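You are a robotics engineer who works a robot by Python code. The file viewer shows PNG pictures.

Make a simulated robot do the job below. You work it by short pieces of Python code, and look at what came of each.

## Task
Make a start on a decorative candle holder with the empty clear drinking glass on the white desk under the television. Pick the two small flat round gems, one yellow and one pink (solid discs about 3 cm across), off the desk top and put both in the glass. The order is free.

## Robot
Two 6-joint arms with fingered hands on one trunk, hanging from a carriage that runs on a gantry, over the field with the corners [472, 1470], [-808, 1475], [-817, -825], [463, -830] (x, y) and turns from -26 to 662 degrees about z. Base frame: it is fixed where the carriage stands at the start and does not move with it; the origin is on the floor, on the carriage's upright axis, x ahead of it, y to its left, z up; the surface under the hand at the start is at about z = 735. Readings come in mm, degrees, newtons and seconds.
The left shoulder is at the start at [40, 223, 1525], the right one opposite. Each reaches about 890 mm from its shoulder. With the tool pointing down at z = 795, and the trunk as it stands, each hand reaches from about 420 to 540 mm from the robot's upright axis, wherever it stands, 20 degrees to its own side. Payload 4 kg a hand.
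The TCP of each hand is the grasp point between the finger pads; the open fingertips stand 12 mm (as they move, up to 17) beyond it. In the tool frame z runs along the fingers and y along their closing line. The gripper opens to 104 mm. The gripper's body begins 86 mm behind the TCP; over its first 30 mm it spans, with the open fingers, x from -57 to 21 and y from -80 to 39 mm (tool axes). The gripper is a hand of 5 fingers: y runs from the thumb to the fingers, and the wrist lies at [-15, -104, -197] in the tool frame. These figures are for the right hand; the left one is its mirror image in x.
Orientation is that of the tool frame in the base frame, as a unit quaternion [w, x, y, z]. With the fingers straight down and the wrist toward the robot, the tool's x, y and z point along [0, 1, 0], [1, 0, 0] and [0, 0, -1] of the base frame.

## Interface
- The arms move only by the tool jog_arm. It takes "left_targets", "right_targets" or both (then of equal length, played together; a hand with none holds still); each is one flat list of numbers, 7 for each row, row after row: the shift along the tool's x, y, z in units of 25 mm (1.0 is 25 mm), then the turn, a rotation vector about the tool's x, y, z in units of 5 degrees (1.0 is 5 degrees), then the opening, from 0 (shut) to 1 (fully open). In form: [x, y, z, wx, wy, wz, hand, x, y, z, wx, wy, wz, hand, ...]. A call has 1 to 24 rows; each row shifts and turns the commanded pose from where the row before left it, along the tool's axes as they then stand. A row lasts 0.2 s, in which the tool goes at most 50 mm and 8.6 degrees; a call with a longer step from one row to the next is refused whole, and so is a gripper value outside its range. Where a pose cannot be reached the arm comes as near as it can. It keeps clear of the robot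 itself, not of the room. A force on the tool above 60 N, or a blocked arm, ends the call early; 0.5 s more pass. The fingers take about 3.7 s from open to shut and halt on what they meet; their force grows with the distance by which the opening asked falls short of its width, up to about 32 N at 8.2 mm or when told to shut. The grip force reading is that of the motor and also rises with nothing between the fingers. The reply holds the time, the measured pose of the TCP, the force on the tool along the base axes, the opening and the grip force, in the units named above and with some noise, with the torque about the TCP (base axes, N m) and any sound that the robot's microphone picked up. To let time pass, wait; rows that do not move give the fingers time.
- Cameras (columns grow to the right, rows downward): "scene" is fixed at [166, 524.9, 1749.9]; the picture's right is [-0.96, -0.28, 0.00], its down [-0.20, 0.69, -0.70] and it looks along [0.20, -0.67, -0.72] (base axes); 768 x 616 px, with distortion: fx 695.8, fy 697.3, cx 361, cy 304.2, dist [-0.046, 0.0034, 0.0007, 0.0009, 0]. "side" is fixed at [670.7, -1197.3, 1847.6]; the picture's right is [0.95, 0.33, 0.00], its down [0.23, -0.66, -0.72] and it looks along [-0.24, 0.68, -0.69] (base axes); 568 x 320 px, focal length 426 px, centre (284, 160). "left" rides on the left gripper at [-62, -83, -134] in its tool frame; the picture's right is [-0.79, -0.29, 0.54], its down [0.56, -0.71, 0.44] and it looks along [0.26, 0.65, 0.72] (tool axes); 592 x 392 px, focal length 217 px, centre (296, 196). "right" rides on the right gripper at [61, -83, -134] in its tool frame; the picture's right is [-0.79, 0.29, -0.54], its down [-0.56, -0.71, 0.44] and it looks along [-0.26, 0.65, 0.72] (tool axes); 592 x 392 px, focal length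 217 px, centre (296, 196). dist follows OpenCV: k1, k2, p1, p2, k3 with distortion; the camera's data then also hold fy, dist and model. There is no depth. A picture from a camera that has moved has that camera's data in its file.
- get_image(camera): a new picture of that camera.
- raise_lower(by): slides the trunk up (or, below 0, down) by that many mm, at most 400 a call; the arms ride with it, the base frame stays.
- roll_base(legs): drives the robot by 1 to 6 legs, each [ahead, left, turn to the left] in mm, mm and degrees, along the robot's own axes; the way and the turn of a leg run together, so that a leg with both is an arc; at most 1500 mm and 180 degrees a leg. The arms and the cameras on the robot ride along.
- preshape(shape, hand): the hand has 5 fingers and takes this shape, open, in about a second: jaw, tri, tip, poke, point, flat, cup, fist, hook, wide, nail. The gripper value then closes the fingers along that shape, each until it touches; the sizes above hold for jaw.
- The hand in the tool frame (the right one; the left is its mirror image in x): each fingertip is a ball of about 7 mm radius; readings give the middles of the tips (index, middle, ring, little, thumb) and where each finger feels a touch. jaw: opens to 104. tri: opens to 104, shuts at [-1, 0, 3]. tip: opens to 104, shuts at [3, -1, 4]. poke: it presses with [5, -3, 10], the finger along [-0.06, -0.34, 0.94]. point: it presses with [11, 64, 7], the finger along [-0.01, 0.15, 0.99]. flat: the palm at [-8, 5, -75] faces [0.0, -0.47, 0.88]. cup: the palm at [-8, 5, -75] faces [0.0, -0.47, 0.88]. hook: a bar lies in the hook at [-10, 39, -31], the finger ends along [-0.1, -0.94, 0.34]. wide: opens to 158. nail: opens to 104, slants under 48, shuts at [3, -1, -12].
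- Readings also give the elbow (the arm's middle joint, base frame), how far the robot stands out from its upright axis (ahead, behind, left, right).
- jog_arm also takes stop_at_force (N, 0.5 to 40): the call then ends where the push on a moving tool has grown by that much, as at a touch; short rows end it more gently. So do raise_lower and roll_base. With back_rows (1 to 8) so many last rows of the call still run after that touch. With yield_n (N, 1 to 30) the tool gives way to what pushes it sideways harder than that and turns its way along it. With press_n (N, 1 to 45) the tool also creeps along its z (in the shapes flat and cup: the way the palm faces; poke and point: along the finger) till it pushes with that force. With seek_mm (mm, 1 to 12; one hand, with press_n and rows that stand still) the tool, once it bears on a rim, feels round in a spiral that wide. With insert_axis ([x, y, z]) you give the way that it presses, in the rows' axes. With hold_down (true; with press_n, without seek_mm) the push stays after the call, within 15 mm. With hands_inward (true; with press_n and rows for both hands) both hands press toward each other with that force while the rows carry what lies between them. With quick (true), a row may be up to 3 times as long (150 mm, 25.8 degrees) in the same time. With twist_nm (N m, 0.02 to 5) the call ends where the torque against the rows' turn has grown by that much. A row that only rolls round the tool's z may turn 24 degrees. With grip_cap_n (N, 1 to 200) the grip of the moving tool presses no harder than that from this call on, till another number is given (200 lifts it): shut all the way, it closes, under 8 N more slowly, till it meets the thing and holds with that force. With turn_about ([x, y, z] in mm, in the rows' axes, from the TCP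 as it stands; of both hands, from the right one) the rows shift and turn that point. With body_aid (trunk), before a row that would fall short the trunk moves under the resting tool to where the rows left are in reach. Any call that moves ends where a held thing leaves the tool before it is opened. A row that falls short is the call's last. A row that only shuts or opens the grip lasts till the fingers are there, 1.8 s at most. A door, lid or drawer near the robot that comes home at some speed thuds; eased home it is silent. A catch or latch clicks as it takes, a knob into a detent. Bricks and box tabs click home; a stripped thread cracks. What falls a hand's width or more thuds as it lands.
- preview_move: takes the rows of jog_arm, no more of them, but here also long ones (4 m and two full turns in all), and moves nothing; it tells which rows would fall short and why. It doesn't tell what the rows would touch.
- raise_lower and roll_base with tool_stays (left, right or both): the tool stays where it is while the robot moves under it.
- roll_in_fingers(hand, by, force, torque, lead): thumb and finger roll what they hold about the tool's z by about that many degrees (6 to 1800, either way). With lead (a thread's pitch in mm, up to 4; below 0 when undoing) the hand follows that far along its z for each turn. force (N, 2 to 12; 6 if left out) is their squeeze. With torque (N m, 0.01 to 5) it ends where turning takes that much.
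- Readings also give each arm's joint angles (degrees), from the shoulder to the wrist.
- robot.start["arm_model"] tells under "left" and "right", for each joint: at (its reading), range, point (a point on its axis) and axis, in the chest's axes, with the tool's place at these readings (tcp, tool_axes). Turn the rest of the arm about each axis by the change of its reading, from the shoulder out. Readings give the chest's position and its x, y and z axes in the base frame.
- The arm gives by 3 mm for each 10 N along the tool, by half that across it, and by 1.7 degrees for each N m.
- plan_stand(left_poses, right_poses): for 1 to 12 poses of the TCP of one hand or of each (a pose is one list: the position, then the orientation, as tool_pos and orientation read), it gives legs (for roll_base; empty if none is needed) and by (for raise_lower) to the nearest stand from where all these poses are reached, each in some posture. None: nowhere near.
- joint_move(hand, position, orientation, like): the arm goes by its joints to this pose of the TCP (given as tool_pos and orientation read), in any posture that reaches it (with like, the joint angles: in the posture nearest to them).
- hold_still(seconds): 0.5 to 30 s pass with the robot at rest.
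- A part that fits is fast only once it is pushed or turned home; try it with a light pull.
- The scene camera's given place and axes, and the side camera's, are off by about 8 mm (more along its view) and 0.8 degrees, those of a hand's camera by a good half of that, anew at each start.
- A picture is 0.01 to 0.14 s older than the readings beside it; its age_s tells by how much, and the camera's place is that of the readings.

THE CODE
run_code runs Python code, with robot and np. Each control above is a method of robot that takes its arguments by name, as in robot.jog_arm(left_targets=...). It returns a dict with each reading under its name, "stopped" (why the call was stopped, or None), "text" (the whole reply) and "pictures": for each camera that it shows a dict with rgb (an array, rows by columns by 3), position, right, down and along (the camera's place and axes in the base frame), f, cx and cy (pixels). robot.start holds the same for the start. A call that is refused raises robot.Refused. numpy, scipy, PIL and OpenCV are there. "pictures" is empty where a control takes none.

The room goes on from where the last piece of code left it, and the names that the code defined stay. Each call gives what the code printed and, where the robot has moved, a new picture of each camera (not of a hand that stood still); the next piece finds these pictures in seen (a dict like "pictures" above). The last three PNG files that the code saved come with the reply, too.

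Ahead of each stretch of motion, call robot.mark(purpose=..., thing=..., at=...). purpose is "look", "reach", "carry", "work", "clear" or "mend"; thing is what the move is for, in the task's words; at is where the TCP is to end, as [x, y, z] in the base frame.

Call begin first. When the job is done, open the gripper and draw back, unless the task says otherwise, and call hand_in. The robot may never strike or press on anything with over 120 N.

Request:
begin()

```text
The code runs in /workdir/runs/start0.
time_s: 0.0
left_tool_pos: [592.2, 425.3, 1030.6]
left_orientation: [0.0, 0.707, 0.707, 0.0]
left_ft_force: [0.6, 0.0, -0.2]
left_ft_torque: [0.03, 0.01, 0.0]
left_gripper_width: 103.7
left_grip_force: 0.1
left_shape: jaw
left_fingertips: [[-10.8, 58.1, 2.5], [10.3, 58.4, 4.6], [30.7, 59.2, -0.4], [55.3, 55.1, -18.3], [0.0, -58.6, 1.7]]
left_joint angles: [21.3, 19.4, 0.0, 72.8, 22.1, -58.2, -6.6]
left_elbow: [186.7, 338.9, 1234.6]
right_tool_pos: [314.4, -437.6, 1048.9]
right_orientation: [0.0, 0.707, 0.707, 0.001]
right_ft_force: [0.7, 0.8, 0.6]
right_ft_torque: [0.01, 0.0, -0.01]
right_gripper_width: 103.7
right_grip_force: 0.0
right_shape: jaw
right_fingertips: [[11.6, 57.7, 2.4], [-10.0, 59.8, 4.0], [-30.0, 59.6, 0.4], [-54.9, 55.1, -17.8], [-0.6, -58.8, 2.2]]
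right_joint angles: [-47.3, 59.3, 0.0, 118.9, 9.3, -32.1, 51.3]
right_elbow: [-68.6, -519.1, 1385.9]
trunk travel left (down, up): [-698.0, 102.0]
robot x, y, heading: [3.9, 1.7, 0.1]
stands out: [668.0, 143.0, 487.0, 599.0]
chest position: [0.4, 1.0, 1524.8]
chest axes: [[1.0, 0.0, 0.0], [0.0, 1.0, 0.0], [0.0, 0.0, 1.0]]
at 0 s; pictures: scene, right, left, side
```

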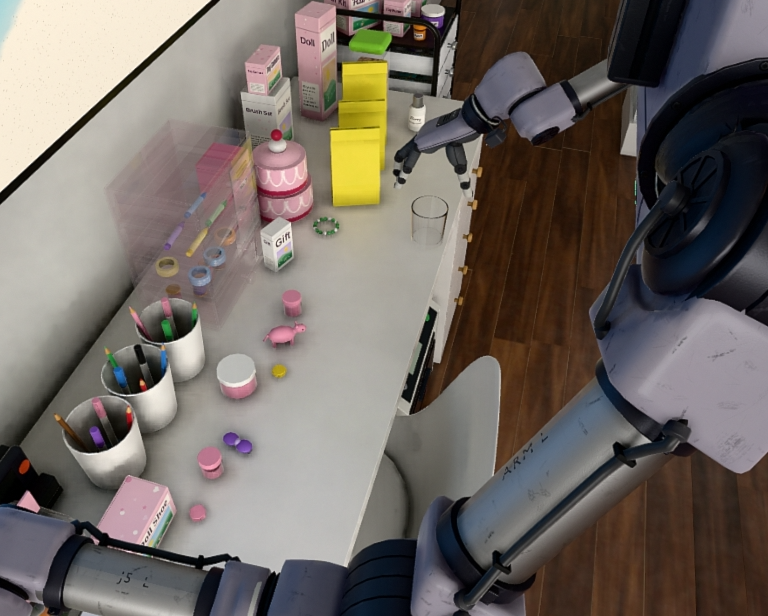

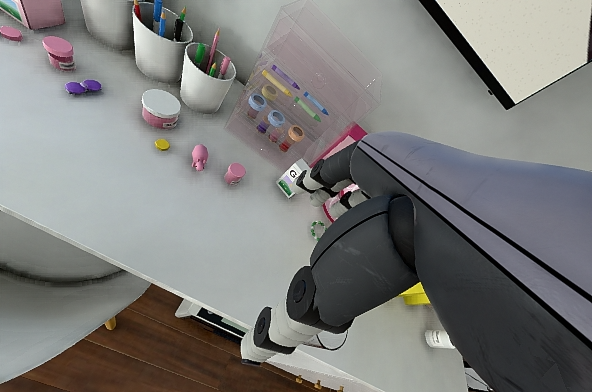

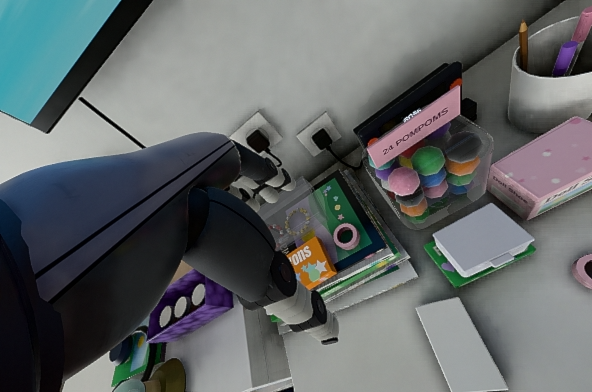

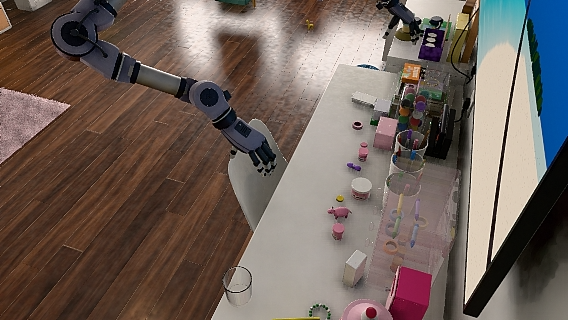

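```python
import numpy as np, cv2
from PIL import Image
S=robot.start
print(S.keys())
P=S['pictures']
for k,v in P.items():
    print(k,{a:(b if a!='rgb' else b.shape) for a,b in v.items()})
print(S['arm_model'])
def crop(pic,x0,y0,x1,y1,s,name):
    im=Image.fromarray(pic['rgb'][y0:y1,x0:x1].astype(np.uint8)).resize(((x1-x0)*s,(y1-y0)*s),Image.BICUBIC); im.save(name)
crop(P['scene'],150,270,350,550,4,'a.png')
crop(P['right'],0,0,280,200,4,'b.png')
crop(P['side'],200,90,440,320,4,'c.png')
```

```text
dict_keys(['stopped', 'text', 'time_s', 'left_tool_pos', 'left_orientation', 'left_ft_force', 'left_ft_torque', 'left_gripper_width', 'left_grip_force', 'left_shape', 'left_fingertips', 'left_joint angles', 'left_elbow', 'right_tool_pos', 'right_orientation', 'right_ft_force', 'right_ft_torque', 'right_gripper_width', 'right_grip_force', 'right_shape', 'right_fingertips', 'right_joint angles', 'right_elbow', 'trunk travel left (down, up)', 'robot x, y, heading', 'stands out', 'chest position', 'chest axes', 'pictures', 'arm_model'])
scene {'position': array([ 166. ,  524.9, 1749.9]), 'right': array([-0.9591, -0.283 ,  0.    ]), 'down': array([-0.2024,  0.6861, -0.6988]), 'along': array([ 0.1977, -0.6702, -0.7153]), 'f': 695.8, 'cx': 361.0, 'cy': 304.2, 'fy': 697.3, 'dist': array([-0.046 ,  0.0034,  0.0007,  0.0009,  0.    ]), 'model': 'radial', 'age_s': 0.111, 'rgb': (616, 768, 3)}
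right {'position': array([ 232.2, -375.5, 1182.4]), 'right': array([ 0.2903, -0.789 ,  0.5415]), 'down': array([-0.7049, -0.559 , -0.4366]), 'along': array([ 0.6472, -0.2551, -0.7185]), 'f': 217.2, 'cx': 296.0, 'cy': 196.0, 'age_s': 0.114, 'rgb': (392, 592, 3)}
left {'position': array([ 508.4,  363.6, 1165.1]), 'right': array([-0.2881, -0.7887, -0.5431]), 'down': array([-0.7057,  0.5582, -0.4363]), 'along': array([ 0.6472,  0.2576, -0.7174]), 'f': 217.2, 'cx': 296.0, 'cy': 196.0, 'age_s': 0.079, 'rgb': (392, 592, 3)}
side {'position': array([  670.7, -1197.3,  1847.6]), 'right': array([0.9452, 0.3266, 0.    ]), 'down': array([ 0.2266, -0.6558, -0.7201]), 'along': array([-0.2352,  0.6806, -0.6939]), 'f': 426.0, 'cx': 284.0, 'cy': 160.0, 'age_s': 0.082, 'rgb': (320, 568, 3)}
{'left': {'at': [21.29, 19.45, 0.0, 72.81, 22.15, -58.19, -6.64], 'range': [[-66.0, 170.0], [-23.0, 147.0], [0.0, 0.0], [2.0, 144.0], [-164.0, 164.0], [-115.0, 115.0], [-172.0, 172.0]], 'point': [[40.0, 152.4, 0.0], [40.0, 223.0, 0.0], [75.3, 257.4, -90.7], [186.0, 337.6, -291.3], [285.6, 356.9, -311.4], [488.0, 439.7, -297.5], [521.1, 439.7, -341.4]], 'axis': [[0.0, -1.0, 0.0], [0.9318, 0.0, 0.3631], [0.0, 0.0, 0.0], [0.1209, -0.943, -0.3102], [-0.9913, -0.0984, -0.0871], [0.0925, -0.9933, 0.0696], [-0.6019, -0.0001, 0.7986]], 'slides': [False, False, False, False, False, False, False], 'tcp': [592.4, 424.8, -494.7], 'tool_axes': [[-0.0002, 1.0, 0.0], [1.0, 0.0002, 0.0001], [0.0001, 0.0, -1.0]]}, 'right': {'at': [-47.28, 59.33, 0.0, 118.85, 9.32, -32.09, 51.29], 'range': [[-66.0, 170.0], [-23.0, 147.0], [0.0, 0.0], [2.0, 144.0], [-164.0, 164.0], [-115.0, 115.0], [-172.0, 172.0]], 'point': [[40.0, -152.3, 0.0], [40.0, -223.0, 0.0], [1.3, -311.8, -35.7], [-68.4, -519.0, -141.3], [8.2, -500.8, -208.3], [209.9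, -452.7, -279.0], [243.0, -452.7, -322.9]], 'axis': [[0.0, -1.0, 0.0], [-0.6784, 0.0, 0.7347], [0.0, 0.0, 0.0], [0.632, -0.51, 0.5835], [0.775, 0.4151, -0.4765], [0.6235, -0.6253, 0.4693], [0.6018, 0.0006, -0.7987]], 'slides': [False, False, False, False, False, False, False], 'tcp': [314.4, -437.6, -476.3], 'tool_axes': [[-0.0004, 1.0, 0.0004], [1.0, 0.0004, -0.0001], [-0.0001, 0.0004, -1.0]]}}
at 0 s; pictures: a.png, b.png, c.png
```

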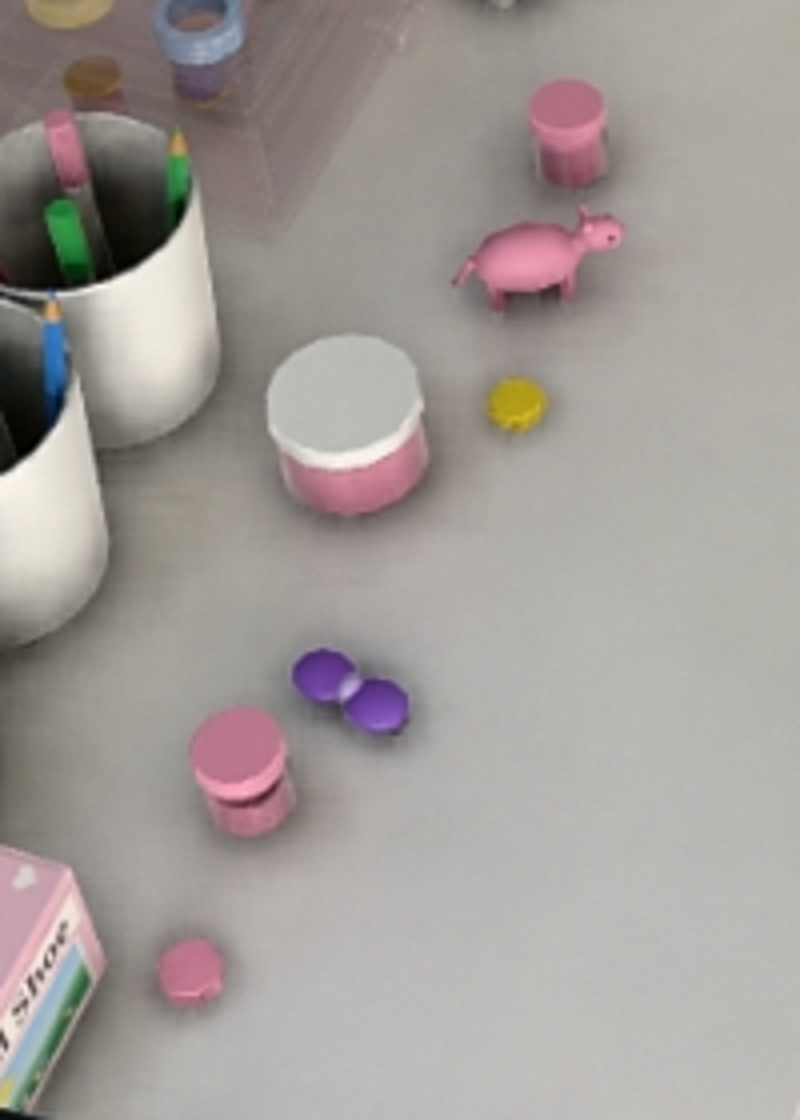

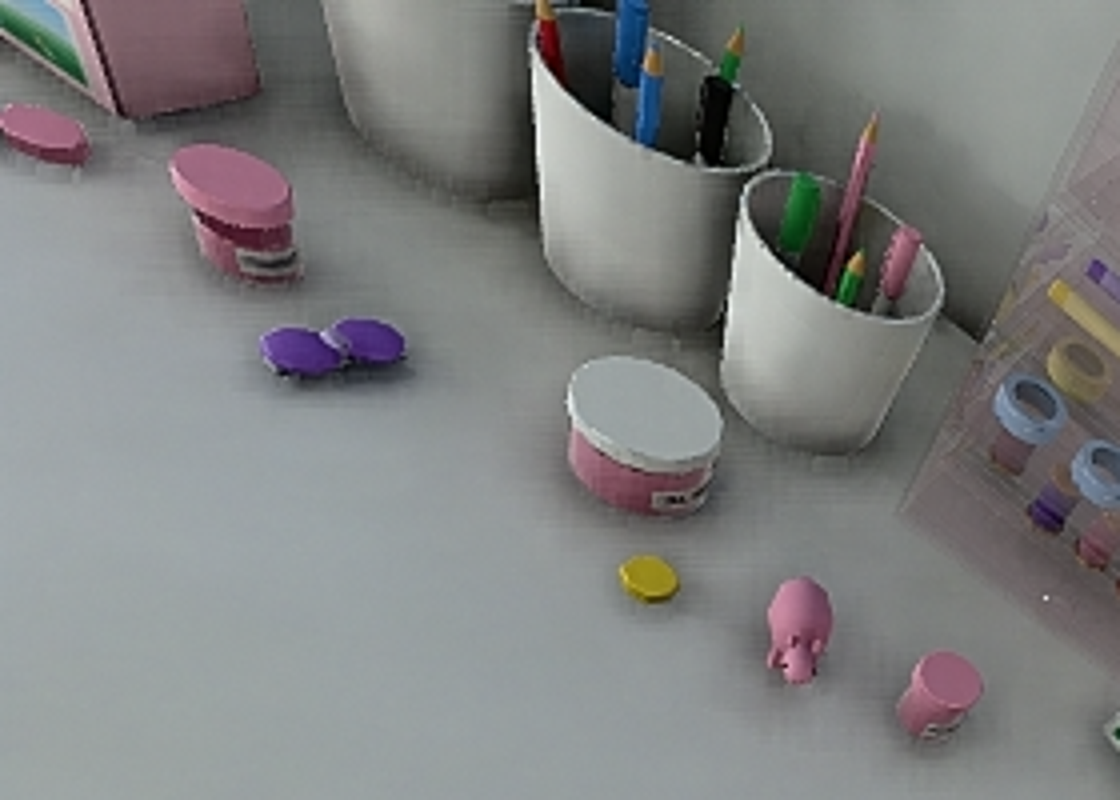

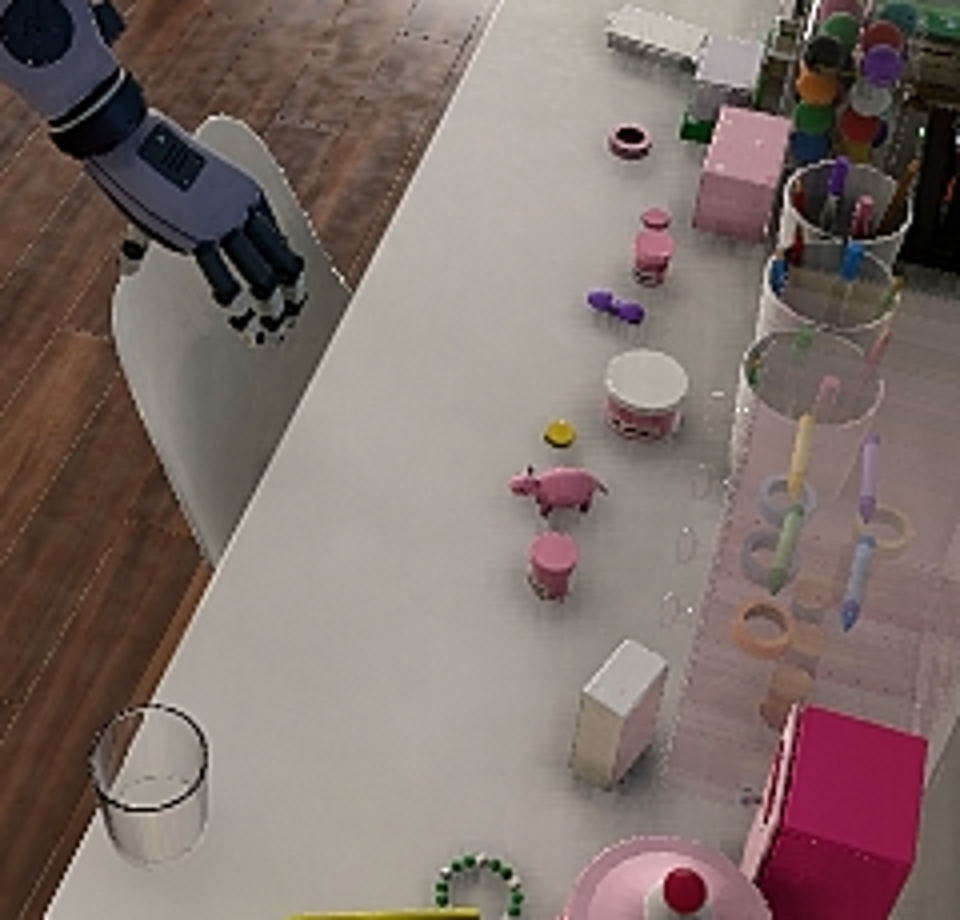

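```python
def ray(p,u,v):
    if 'dist' in p:
        K=np.array([[p['f'],0,p['cx']],[0,p['fy'],p['cy']],[0,0,1]])
        x,y=cv2.undistortPoints(np.array([[[u,v]]],float),K,np.array(p['dist']))[0,0]
    else:
        x=(u-p['cx'])/p['f']; y=(v-p['cy'])/p['f']
    d=x*p['right']+y*p['down']+p['along']
    return np.array(p['position'],float),d/np.linalg.norm(d)
def proj(p,X):
    d=np.array(X,float)-p['position']
    c=np.array([d@p['right'],d@p['down'],d@p['along']])
    if 'dist' in p:
        K=np.array([[p['f'],0,p['cx']],[0,p['fy'],p['cy']],[0,0,1]])
        return cv2.projectPoints(c.reshape(1,3),np.zeros(3),np.zeros(3),K,np.array(p['dist']))[0].ravel()
    return np.array([p['cx']+p['f']*c[0]/c[2],p['cy']+p['f']*c[1]/c[2]])
def onz(p,u,v,z):
    o,d=ray(p,u,v); return o+d*(z-o[2])/d[2]
def tri(obs):
    A=np.zeros((3,3));b=np.zeros(3);R=[]
    for p,u,v in obs:
        o,d=ray(p,u,v);M=np.eye(3)-np.outer(d,d);A+=M;b+=M@o;R.append((o,M))
    X=np.linalg.solve(A,b)
    return X,[round(float(np.linalg.norm(M@(X-o))),1) for o,M in R]
np.set_printoptions(precision=1,suppress=True)
sc=lambda a,b:(P['scene'],150+a/4,270+b/4)
ri=lambda a,b:(P['right'],a/4,b/4)
si=lambda a,b:(P['side'],200+a/4,90+b/4)
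obs={'yellow':[sc(517,401),ri(649,577),si(560,432)],
'pink':[sc(191,966),ri(43,128),si(655,217)],
'jarlid':[sc(344,393),ri(645,408),si(646,375)],
'pinkjar1':[sc(239,745),ri(231,176),si(654,241)],
'pinkjar2':[sc(568,102),ri(947,678),si(553,549)],
'bow':[sc(350,686),ri(334,343),si(615,305)]}
for k,o in obs.items():
    print(k,tri(o),[onz(*x,742) for x in o])
crop(P['scene'],380,170,490,270,8,'a.png')
crop(P['side'],200,245,290,320,10,'b.png')
crop(P['right'],220,280,400,392,5,'c.png')
```

```text
yellow (array([ 537.6, -211.8,  734.3]), [7.6, 9.5, 6.8]) [array([ 541.7, -212.6,  742. ]), array([ 527.9, -206.4,  742. ]), array([ 538.4, -227.5,  742. ])]
pink (array([557.2,  93.3, 738.8]), [6.8, 13.7, 11.9]) [array([562.7,  90.9, 742. ]), array([551.8, 106.2, 742. ]), array([560.3,  71.9, 742. ])]
jarlid (array([ 597.2, -161.9,  778. ]), [7.7, 9.8, 7.5]) [array([ 620.8, -194.1,  742. ]), array([ 625.1, -133.1,  742. ]), array([ 594.5, -137.8,  742. ])]
pinkjar1 (array([567.1,  15.3, 775.6]), [6.4, 12.2, 10.4]) [array([587.2,  -6.9, 742. ]), array([591.7,  62.5, 742. ]), array([566.3,  37.5, 742. ])]
pinkjar2 (array([ 567.3, -367.8,  772.3]), [7.9, 7.8, 5.0]) [array([ 587.4, -403.3,  742. ]), array([ 586.5, -360.2,  742. ]), array([ 562.5, -350.3,  742. ])]
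bow (array([547.7, -43. , 739.5]), [7.8, 12.8, 10.3]) [array([554.1, -47.1, 742. ]), array([541.5, -32.1, 742. ]), array([549.7, -60.3, 742. ])]
at 0 s; pictures: a.png, b.png, c.png
```

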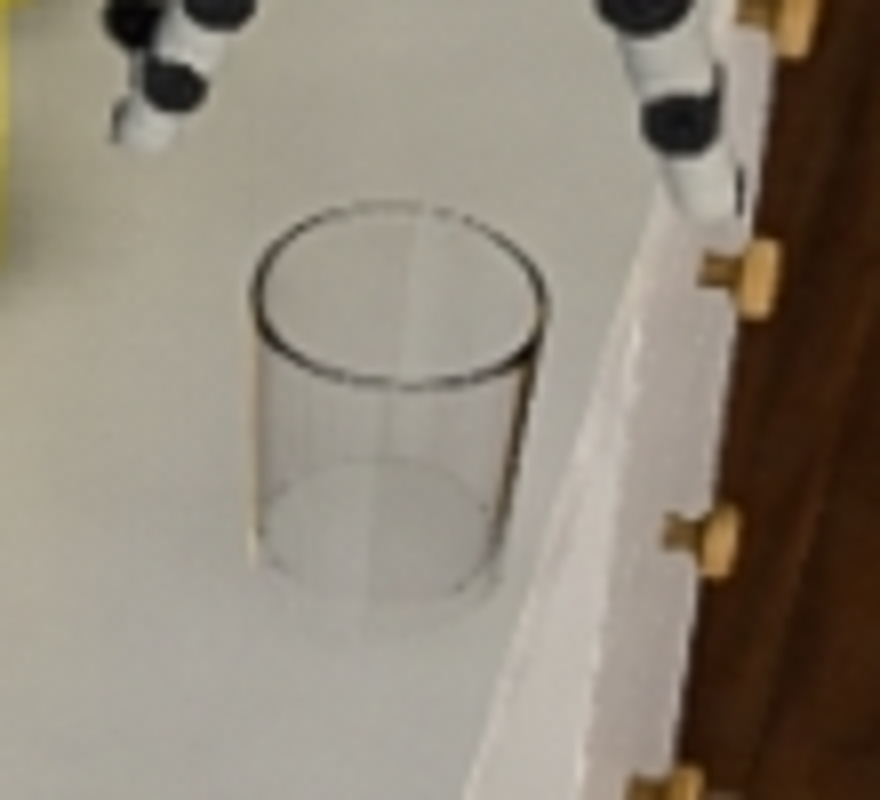

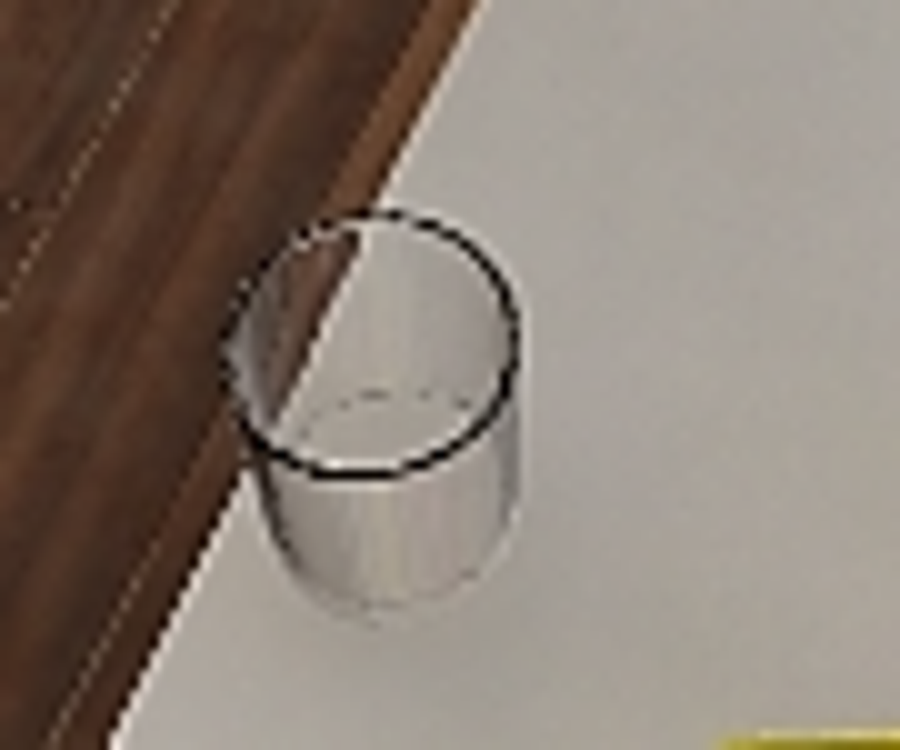

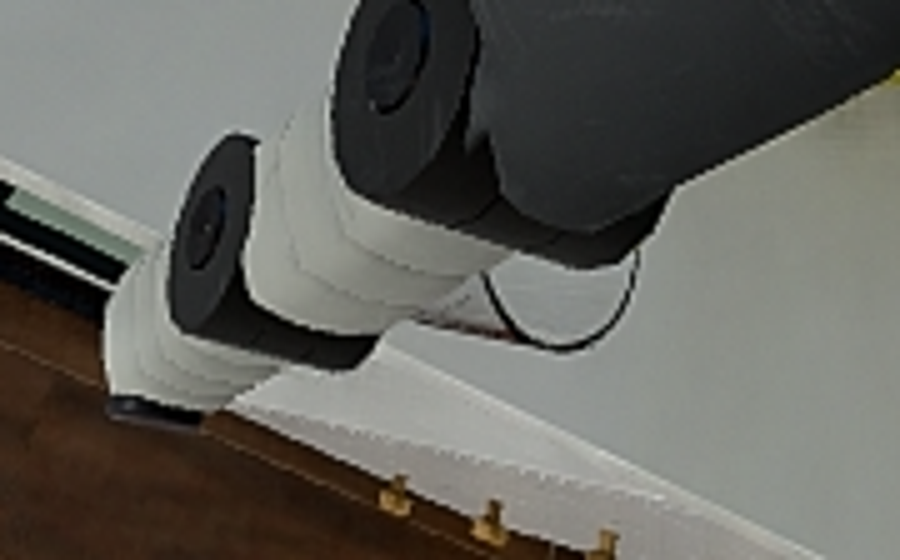

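```python
g=[(P['scene'],380+398/8,170+294/8),(P['side'],200+37.3,245+34.4)]
print(tri(g))
gb=[(P['scene'],380+377/8,170+550/8),(P['side'],200+39.5,245+51.0)]
print(tri(gb),[onz(*x,735) for x in gb])
X=tri(g)[0]
for p,w in((P['scene'],(548-250)/8),(P['side'],(520-226)/10)):
    print('diam',w/p['f']*((X-p['position'])@p['along']))
for uv in [(220+485/5,280+275/5),(220+520/5,280+335/5),(220+565/5,280+348/5),(220+615/5,280+320/5),(220+637/5,280+255/5)]:
    print(onz(P['right'],*uv,X[2]))
# desk edge
for uv in [(350,560),(385,450),(430,300),(463,195)]: print('edge',onz(P['scene'],*uv,735))
for uv in [(212,319),(287,162),(337,65)]: print('edge',onz(P['side'],*uv,735))
for uv in [(0,205),(150,280)]: print('edge',onz(P['right'],*uv,735))
print('shoe box',onz(*ri(122,117),735),onz(*ri(257,95),735),onz(*sc(103,965),735),onz(P['left'],527,220,735))
print('pig',onz(*sc(497,308),735),onz(*sc(570,300),735),tri([sc(528,255),ri(800,612),si(568,487)]),tri([sc(605,232),ri(797,665),si(524,484)]))
print('gem diam',(547-488)/4/695.8*((tri(obs['yellow'])[0]-P['scene']['position'])@P['scene']['along']),(225-158)/4/695.8*((tri(obs['pink'])[0]-P['scene']['position'])@P['scene']['along']))
crop(P['scene'],255,350,305,390,20,'a.png')
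crop(P['scene'],173,492,223,532,20,'b.png')
crop(P['scene'],0,0,768,616,2,'c.png')
```

```text
(array([ 359.5, -669.2,  822.9]), [3.7, 3.7])
(array([ 358.9, -669. ,  732.9]), [3.9, 3.9]) [array([ 362.1, -664.8,  735. ]), array([ 355.6, -670.8,  735. ])]
diam 80.39045536695613
diam 78.93037120791581
[ 317.4 -637.5  822.9]
[ 305.7 -656.9  822.9]
[ 308.4 -677.3  822.9]
[ 324.1 -698.2  822.9]
[ 348.1 -704.8  822.9]
edge [310.4  94.6 735. ]
edge [ 310.  -106.8  735. ]
edge [ 314.1 -477.6  735. ]
edge [ 314.5 -848.4  735. ]
edge [ 312.  -757.4  735. ]
edge [ 307.7 -112.6  735. ]
edge [319.9 612.4 735. ]
edge [ 299.7 -133.7  735. ]
edge [ 296.4 -354.4  735. ]
shoe box [589.  111.8 735. ] [654.4 109.6 735. ] [599.3  97.7 735. ] [592.6 197.2 735. ]
pig [ 574.2 -268.5  735. ] [ 542.3 -283.2  735. ] (array([ 560.1, -283.6,  752.1]), [6.6, 9.4, 6.9]) (array([ 525.8, -301.4,  760. ]), [7.2, 8.5, 4.9])
gem diam 27.42320236755735 26.234562608809707
at 0 s; pictures: a.png, b.png, c.png
```

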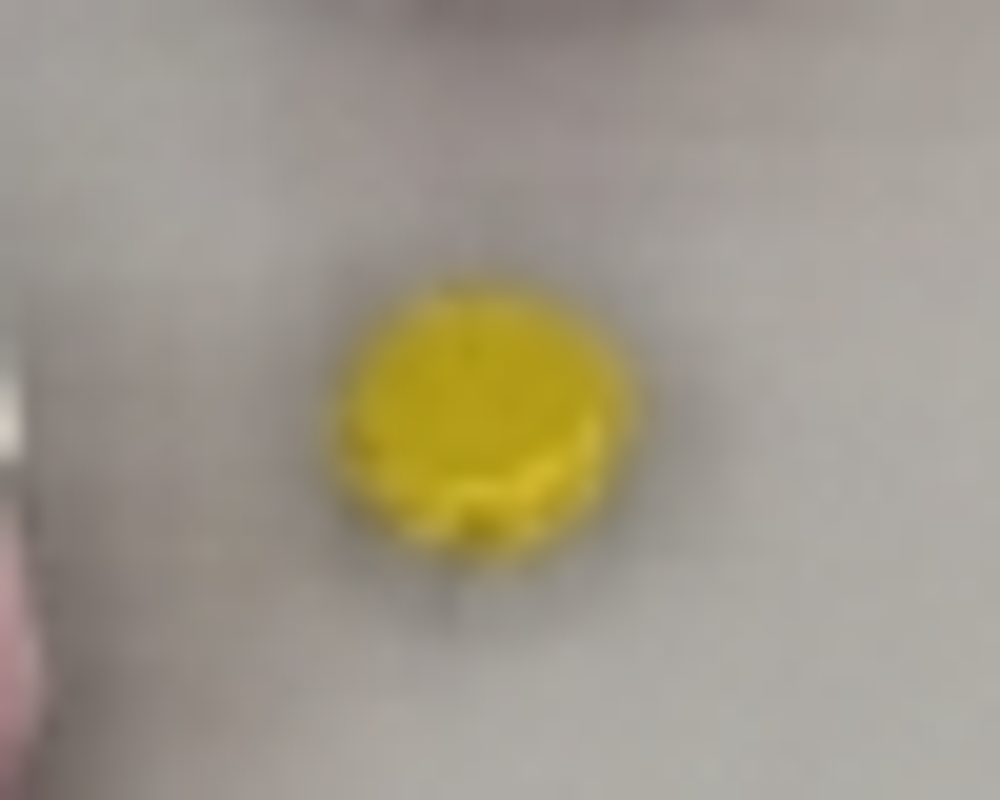

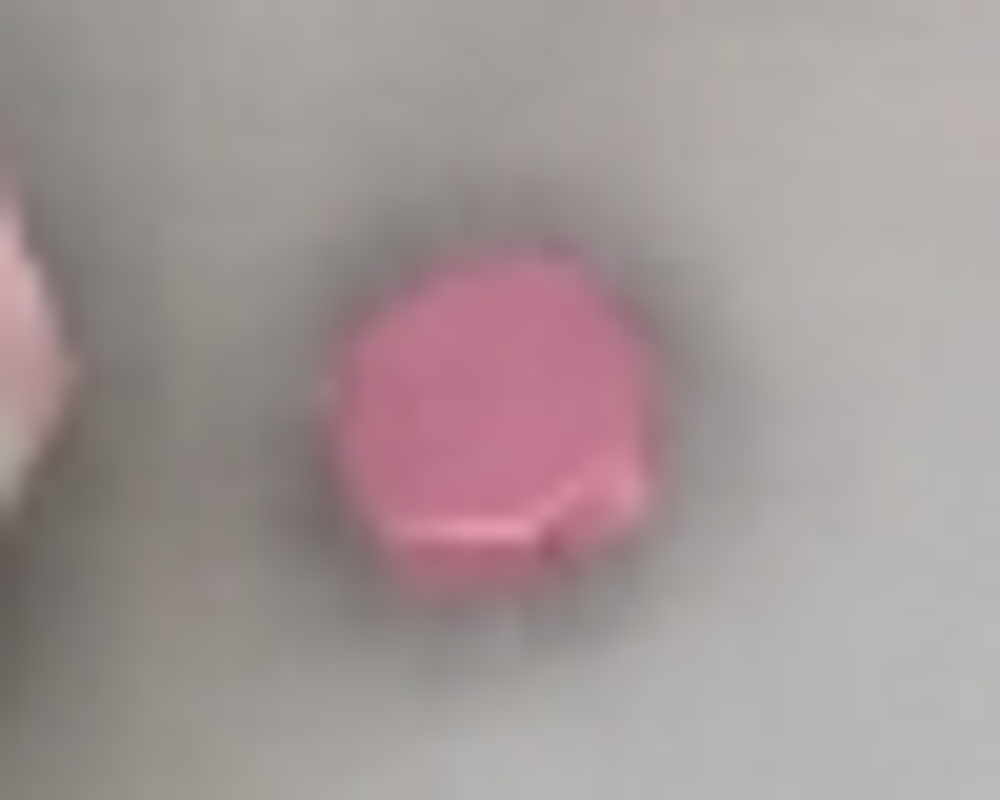

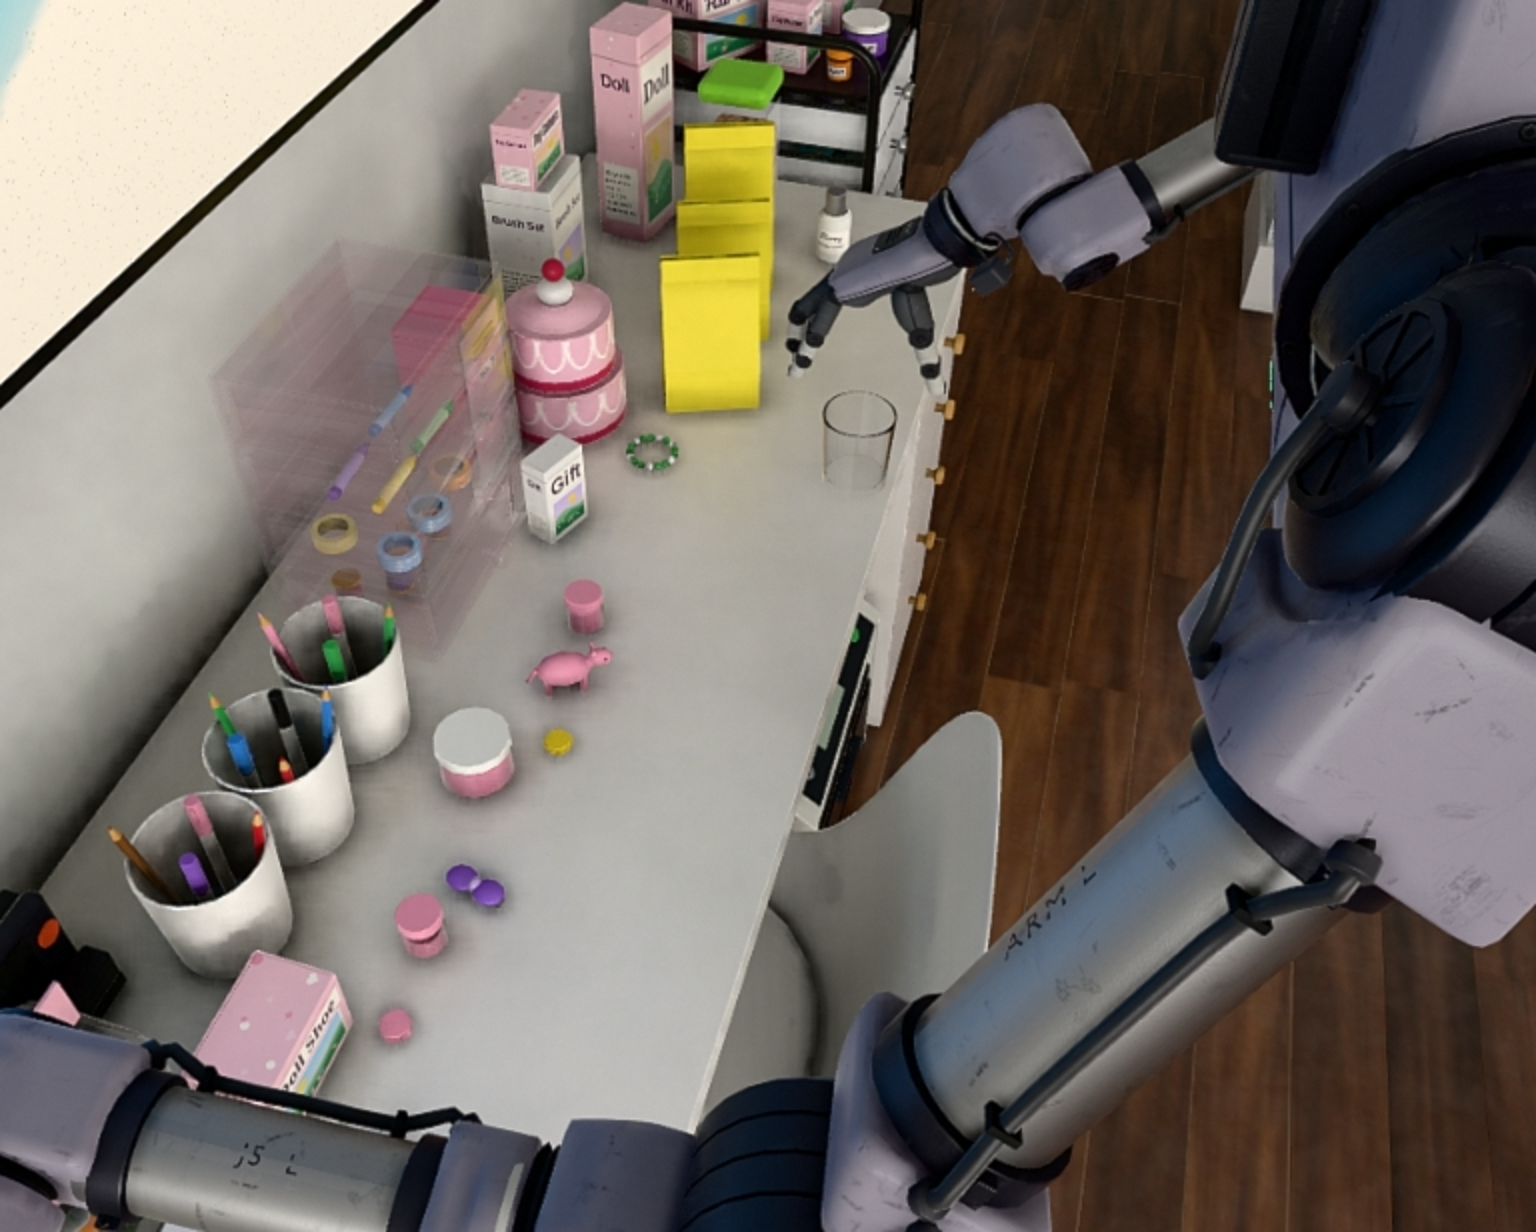

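```python
from scipy.spatial.transform import Rotation as Rot, Slerp
R0=np.array([[0,1,0],[1,0,0],[0,0,-1.]]).T
def Ryaw(a,tilt=0): return Rot.from_euler('z',a,degrees=True).as_matrix()@R0@Rot.from_euler('x',tilt,degrees=True).as_matrix()
def q(R):
    x,y,z,w=Rot.from_matrix(R).as_quat(); return [float(w),float(x),float(y),float(z)]
def Rq(qq): return Rot.from_quat([qq[1],qq[2],qq[3],qq[0]]).as_matrix()
def pose(p,a): return [float(x) for x in p]+q(Ryaw(a))
for ya,pa,ga in[(0,0,-30),(-20,-20,-40),(0,-30,-30),(0,15,-50)]:
    r=robot.plan_stand(right_poses=[pose([538,-212,740],ya),pose([557,95,740],pa),pose([356,-668,780],ga),pose([356,-668,890],ga)])
    print(ya,pa,ga,r['text'] if isinstance(r,dict) else r)
r=robot.plan_stand(right_poses=[pose([538,-212,740],0),pose([356,-668,780],-40),pose([356,-668,890],-40)]);print(r)
r=robot.plan_stand(left_poses=[pose([557,95,740],0)],right_poses=[pose([538,-212,740],0)]);print(r)

from scipy.optimize import least_squares
AM=S['arm_model']
def fk(side,j,pts=False):
    m=AM[side];R=np.eye(3);t=np.zeros(3);out=[]
    for i in range(7):
        p=np.array(m['point'][i]);a=np.array(m['axis'][i]);out.append(R@p+t)
        if np.linalg.norm(a)<.5: continue
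        Ri=Rot.from_rotvec(a/np.linalg.norm(a)*np.radians(j[i]-m['at'][i])).as_matrix()
        t=t+R@(p-Ri@p);R=R@Ri
    T=R@np.array(m['tcp'])+t;RR=R@np.array(m['tool_axes']).T
    return (T,RR,out) if pts else (T,RR)
def ik(side,p,R,chest,j0=None):
    m=AM[side];idx=[0,1,3,4,5,6];j0=np.array(j0 if j0 is not None else m['at'],float)
    def f(x):
        j=j0.copy();j[idx]=x;T,RR=fk(side,j)
        return np.r_[T+chest-p,300*Rot.from_matrix(RR@R.T).as_rotvec()]
    rg=np.array(m['range'])[idx]
    s=least_squares(f,j0[idx],bounds=(rg[:,0],rg[:,1]));j=j0.copy();j[idx]=s.x
    return j,np.linalg.norm(s.fun)
for chest in ([0,0,1305],[0,0,1275],[60,0,1325],[100,-30,1350]):
    print(chest)
    for p,a in[([538,-212,740],0),([538,-212,740],-20),([557,95,740],0),([557,95,740],-25),([557,95,740],30),([356,-668,790],-30),([356,-668,890],-30),([314,-438,chest[2]-476],0)]:
        j,e=ik('right',np.array(p),Ryaw(a),np.array(chest));print('  ',p,a,j,round(e,1),fk('right',j,True)[2][3]+chest)
```

```text
0 0 -30 legs: None
by: None
-20 -20 -40 legs: [[75.0, -75.0, 0.0], [0.0, 0.0, 60.0]]
by: -300.0
0 -30 -30 legs: [[0.0, -75.0, 0.0], [0.0, 0.0, 60.0]]
by: -200.0
0 15 -50 legs: None
by: None
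{'stopped': None, 'text': 'legs: [[75.0, 75.0, 0.0], [0.0, 0.0, -15.0]]\nby: -300.0', 'legs': [[75.0, 75.0, 0.0], [0.0, 0.0, -15.0]], 'by': -300.0, 'pictures': {}}
{'stopped': None, 'text': 'legs: [[150.0, 75.0, 0.0], [0.0, 0.0, -15.0]]\nby: -200.0', 'legs': [[150.0, 75.0, 0.0], [0.0, 0.0, -15.0]], 'by': -200.0, 'pictures': {}}
[0, 0, 1305]
   [538, -212, 740] 0 [  9.1  -7.8   0.   79.4  -8.8 -51.7   1.8] 0.0 [ 124.1 -176.2  973.2]
   [538, -212, 740] -20 [  9.6 -11.7   0.   74.6 -29.2 -51.1  30.1] 0.0 [ 125.9 -153.4  977.7]
   [557, 95, 740] 0 [ 37.9 -23.    0.    2.  -97.9 -18.3  97.4] 69.2 [ 258.5  -88.6 1073.6]
   [557, 95, 740] -25 [ 37.3 -23.    0.    2.  -94.2 -29.3 113.4] 100.1 [ 256.1  -88.6 1071.4]
   [557, 95, 740] 30 [ 50.1 -23.    0.    2.    7.2 -20.3 -23.8] 65.6 [ 302.5  -88.6 1125.1]
   [356, -668, 790] -30 [-23.6  56.7   0.   81.9  32.8 -30.1  42.2] 0.0 [  -8.  -510.6 1119.7]
   [356, -668, 890] -30 [-47.4  84.1   0.   88.9  24.3 -19.5  83. ] 29.9 [  34.7 -565.3 1259. ]
   [314, -438, 829] 0 [-47.6  59.7   0.  118.8   8.9 -31.8  52.1] 0.0 [ -67.8 -520.1 1165.6]
[0, 0, 1275]
   [538, -212, 740] 0 [  8.9  -8.4   0.   85.3  -8.8 -57.3   0.8] 0.0 [ 122.7 -172.6  943.4]
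   [538, -212, 740] -20 [  9.3 -12.7   0.   80.7 -28.2 -56.3  26.8] 0.0 [ 124.1 -147.6  948.5]
   [557, 95, 740] 0 [ 39.4 -23.    0.    2.  -96.3 -17.8  96. ] 89.8 [ 264.5  -88.6 1049.5]
   [557, 95, 740] -25 [ 39.1 -23.    0.    2.  -91.6 -29.1 110.9] 116.7 [ 263.3  -88.6 1048.3]
   [557, 95, 740] 30 [ 33.5 -23.    0.   39.9   4.2 -43.3 -26.1] 79.9 [ 240.3  -88.6 1027.7]
   [356, -668, 790] -30 [-31.   64.5   0.   86.8  31.4 -28.1  53.4] 0.0 [ -10.4 -533.7 1132.7]
   [356, -668, 890] -30 [-40.7  84.1   0.   90.6  37.9 -26.2  68.5] 50.4 [  39.9 -565.3 1228.5]
   [314, -438, 799] 0 [-47.6  59.7   0.  118.8   8.9 -31.8  52.1] 0.0 [ -67.8 -520.1 1135.6]
[60, 0, 1325]
   [538, -212, 740] 0 [ -0.6  -8.7   0.   87.3  -9.  -49.7   0.5] 0.0 [ 126.5 -171.2  984.5]
   [538, -212, 740] -20 [ -0.3 -12.9   0.   82.4 -30.2 -48.6  29.2] 0.0 [ 128.6 -146.4  989.4]
   [557, 95, 740] 0 [  32.6  -23.     0.     2.  -110.2  -19.6  108.4] 81.3 [ 296.4  -88.6 1074.6]
   [557, 95, 740] -25 [  31.5  -23.     0.     2.  -105.2  -30.5  123.4] 107.7 [ 291.1  -88.6 1070.6]
   [557, 95, 740] 30 [ 21.5 -23.    0.   48.3   6.7 -40.1 -32.8] 86.7 [ 244.   -88.6 1041.2]
   [356, -668, 790] -30 [-37.   59.2   0.   82.5  22.2 -19.2  58.1] 0.0 [  18.1 -518.5 1166. ]
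   [356, -668, 890] -30 [-56.9  84.1   0.   74.6 -39.2  -1.7 148.3] 46.9 [  86.8 -565.3 1280.3]
   [314, -438, 849] 0 [-66.   72.8   0.  114.2 -31.9 -24.4 102. ] 13.9 [  19.4 -551.8 1256. ]
[100, -30, 1350]
   [538, -212, 740] 0 [ -6.5 -13.2   0.   87.5 -13.8 -44.1   0.8] 0.0 [ 132.3 -174.4 1013.7]
   [538, -212, 740] -20 [ -6.1 -16.9   0.   81.8 -37.  -42.9  33. ] 0.0 [ 135.  -153.2 1019.3]
   [557, 95, 740] 0 [  28.2  -23.     0.     2.  -125.7  -19.5  123. ] 84.4 [ 316.4 -118.6 1085.2]
   [557, 95, 740] -25 [  26.4  -23.     0.     2.  -117.7  -29.8  135.2] 117.7 [ 308.  -118.6 1079.8]
   [557, 95, 740] 30 [ 20.4 -23.    0.   41.1  13.4 -32.3 -39.1] 108.0 [ 279.  -118.6 1063.7]
   [356, -668, 790] -30 [-42.8  55.1   0.   83.3   3.9 -15.6  73.7] 0.0 [  28.5 -535.2 1184.9]
   [356, -668, 890] -30 [-64.8  82.6   0.   82.  -45.4 -13.6 154.7] 49.9 [ 113.  -594.3 1303.8]
   [314, -438, 874] 0 [-66.   59.    0.  121.6 -24.9 -28.1  80.6] 16.0 [  -9.8 -547.9 1250.2]
at 0 s; pictures: scene, side
```

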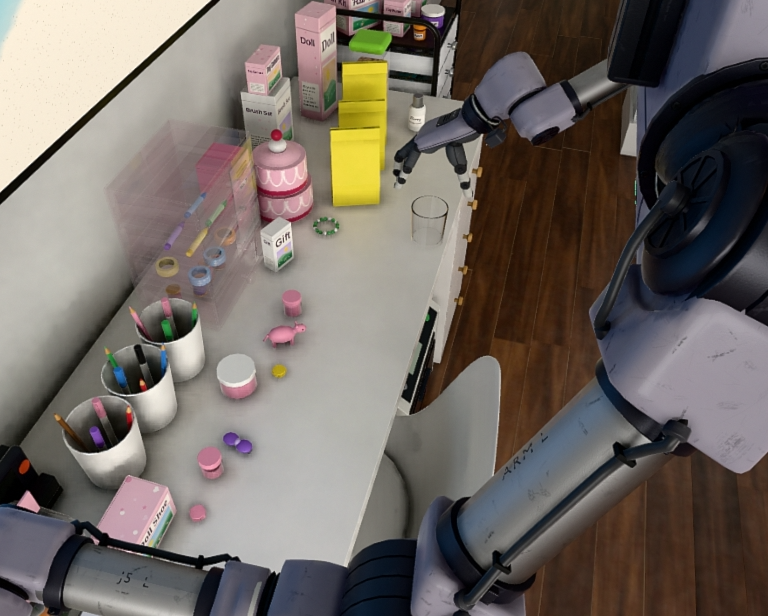

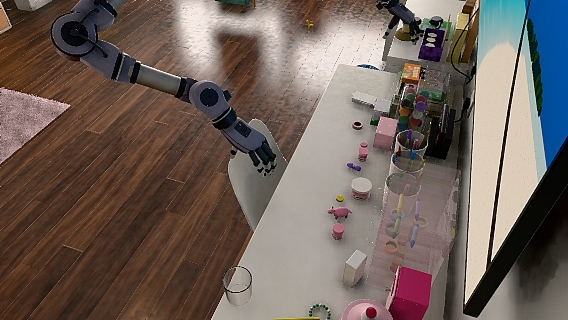

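```python
robot.mark(purpose='reach',thing='pink gem',at=[557,95,745])
r=robot.preshape(shape='nail',hand='right');print(r['text']);last=r
```

```text
time_s: 0.9
left_tool_pos: [592.1, 425.3, 1030.5]
left_orientation: [0.0, 0.707, 0.707, 0.0]
left_ft_force: [0.0, 0.0, 0.1]
left_ft_torque: [0.01, -0.01, 0.0]
left_gripper_width: 103.7
left_grip_force: 0.2
left_shape: jaw
left_fingertips: [[-10.8, 58.1, 2.5], [10.3, 58.4, 4.6], [30.7, 59.2, -0.4], [55.3, 55.1, -18.3], [0.0, -58.6, 1.7]]
left_joint angles: [21.3, 19.4, 0.0, 72.8, 22.2, -58.2, -6.6]
left_elbow: [186.7, 338.9, 1234.6]
right_tool_pos: [314.4, -437.6, 1048.9]
right_orientation: [0.0, 0.707, 0.707, 0.001]
right_ft_force: [-0.3, 0.1, -0.4]
right_ft_torque: [0.0, -0.01, -0.01]
right_gripper_width: 99.4
right_grip_force: 0.0
right_shape: nail
right_fingertips: [[11.4, 57.2, 3.1], [-9.8, -4.0, -41.6], [-26.2, -8.5, -49.7], [-41.3, -10.9, -54.8], [-0.6, -58.8, 2.2]]
right_joint angles: [-47.3, 59.3, 0.0, 118.9, 9.3, -32.1, 51.3]
right_elbow: [-68.6, -519.1, 1385.9]
trunk travel left (down, up): [-698.0, 102.0]
robot x, y, heading: [3.9, 1.7, 0.1]
stands out: [668.0, 143.0, 487.0, 599.0]
chest position: [0.4, 1.0, 1524.8]
chest axes: [[1.0, 0.0, 0.0], [0.0, 1.0, 0.0], [0.0, 0.0, 1.0]]
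at 1 s; pictures: scene, right, side
```

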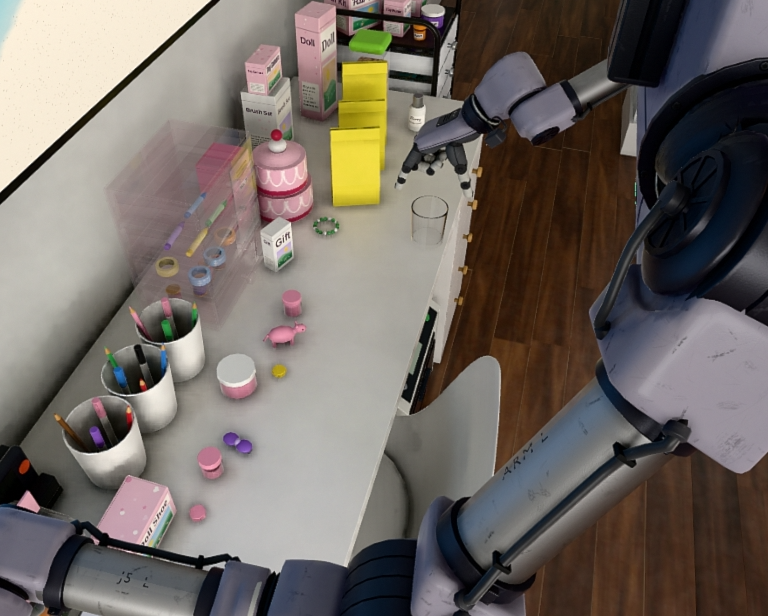

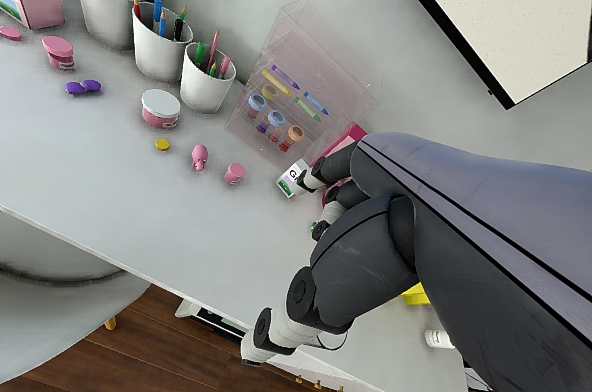

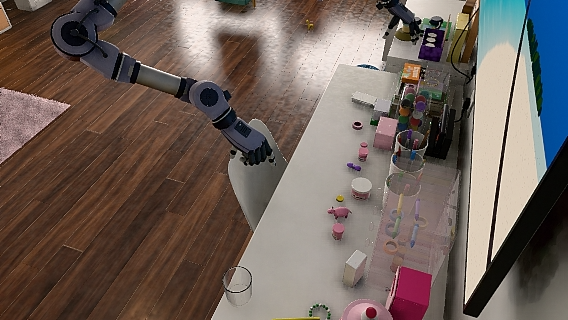

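```python
def T2B(r,v,side='right'): return np.array(r[side+'_tool_pos'])+Rq(r[side+'_orientation'])@np.array(v,float)
def show(pic,box,s,name,pts=(),lines=()):
    x0,y0,x1,y1=box
    im=np.array(Image.fromarray(pic['rgb'][y0:y1,x0:x1].astype(np.uint8)).resize(((x1-x0)*s,(y1-y0)*s),Image.BICUBIC))
    f=lambda X:tuple(int(round(a)) for a in (proj(pic,X)-[x0,y0])*s)
    for X in pts: cv2.circle(im,f(X),4,(255,0,0),-1)
    for L in lines:
        for a,b in zip(L[:-1],L[1:]): cv2.line(im,f(a),f(b),(0,255,0),1)
    Image.fromarray(im).save(name)
tips=[T2B(last,v) for v in last['right_fingertips']]
show(seen['scene'],(385,110,495,210),10,'a.png',tips)
show(seen['side'],(215,110,295,185),12,'b.png',tips)
show(seen['right'],(220,120,420,380),4,'c.png',tips)
P1=dict(seen);r1=last
```

```text
at 1 s; pictures: a.png, b.png, c.png
```

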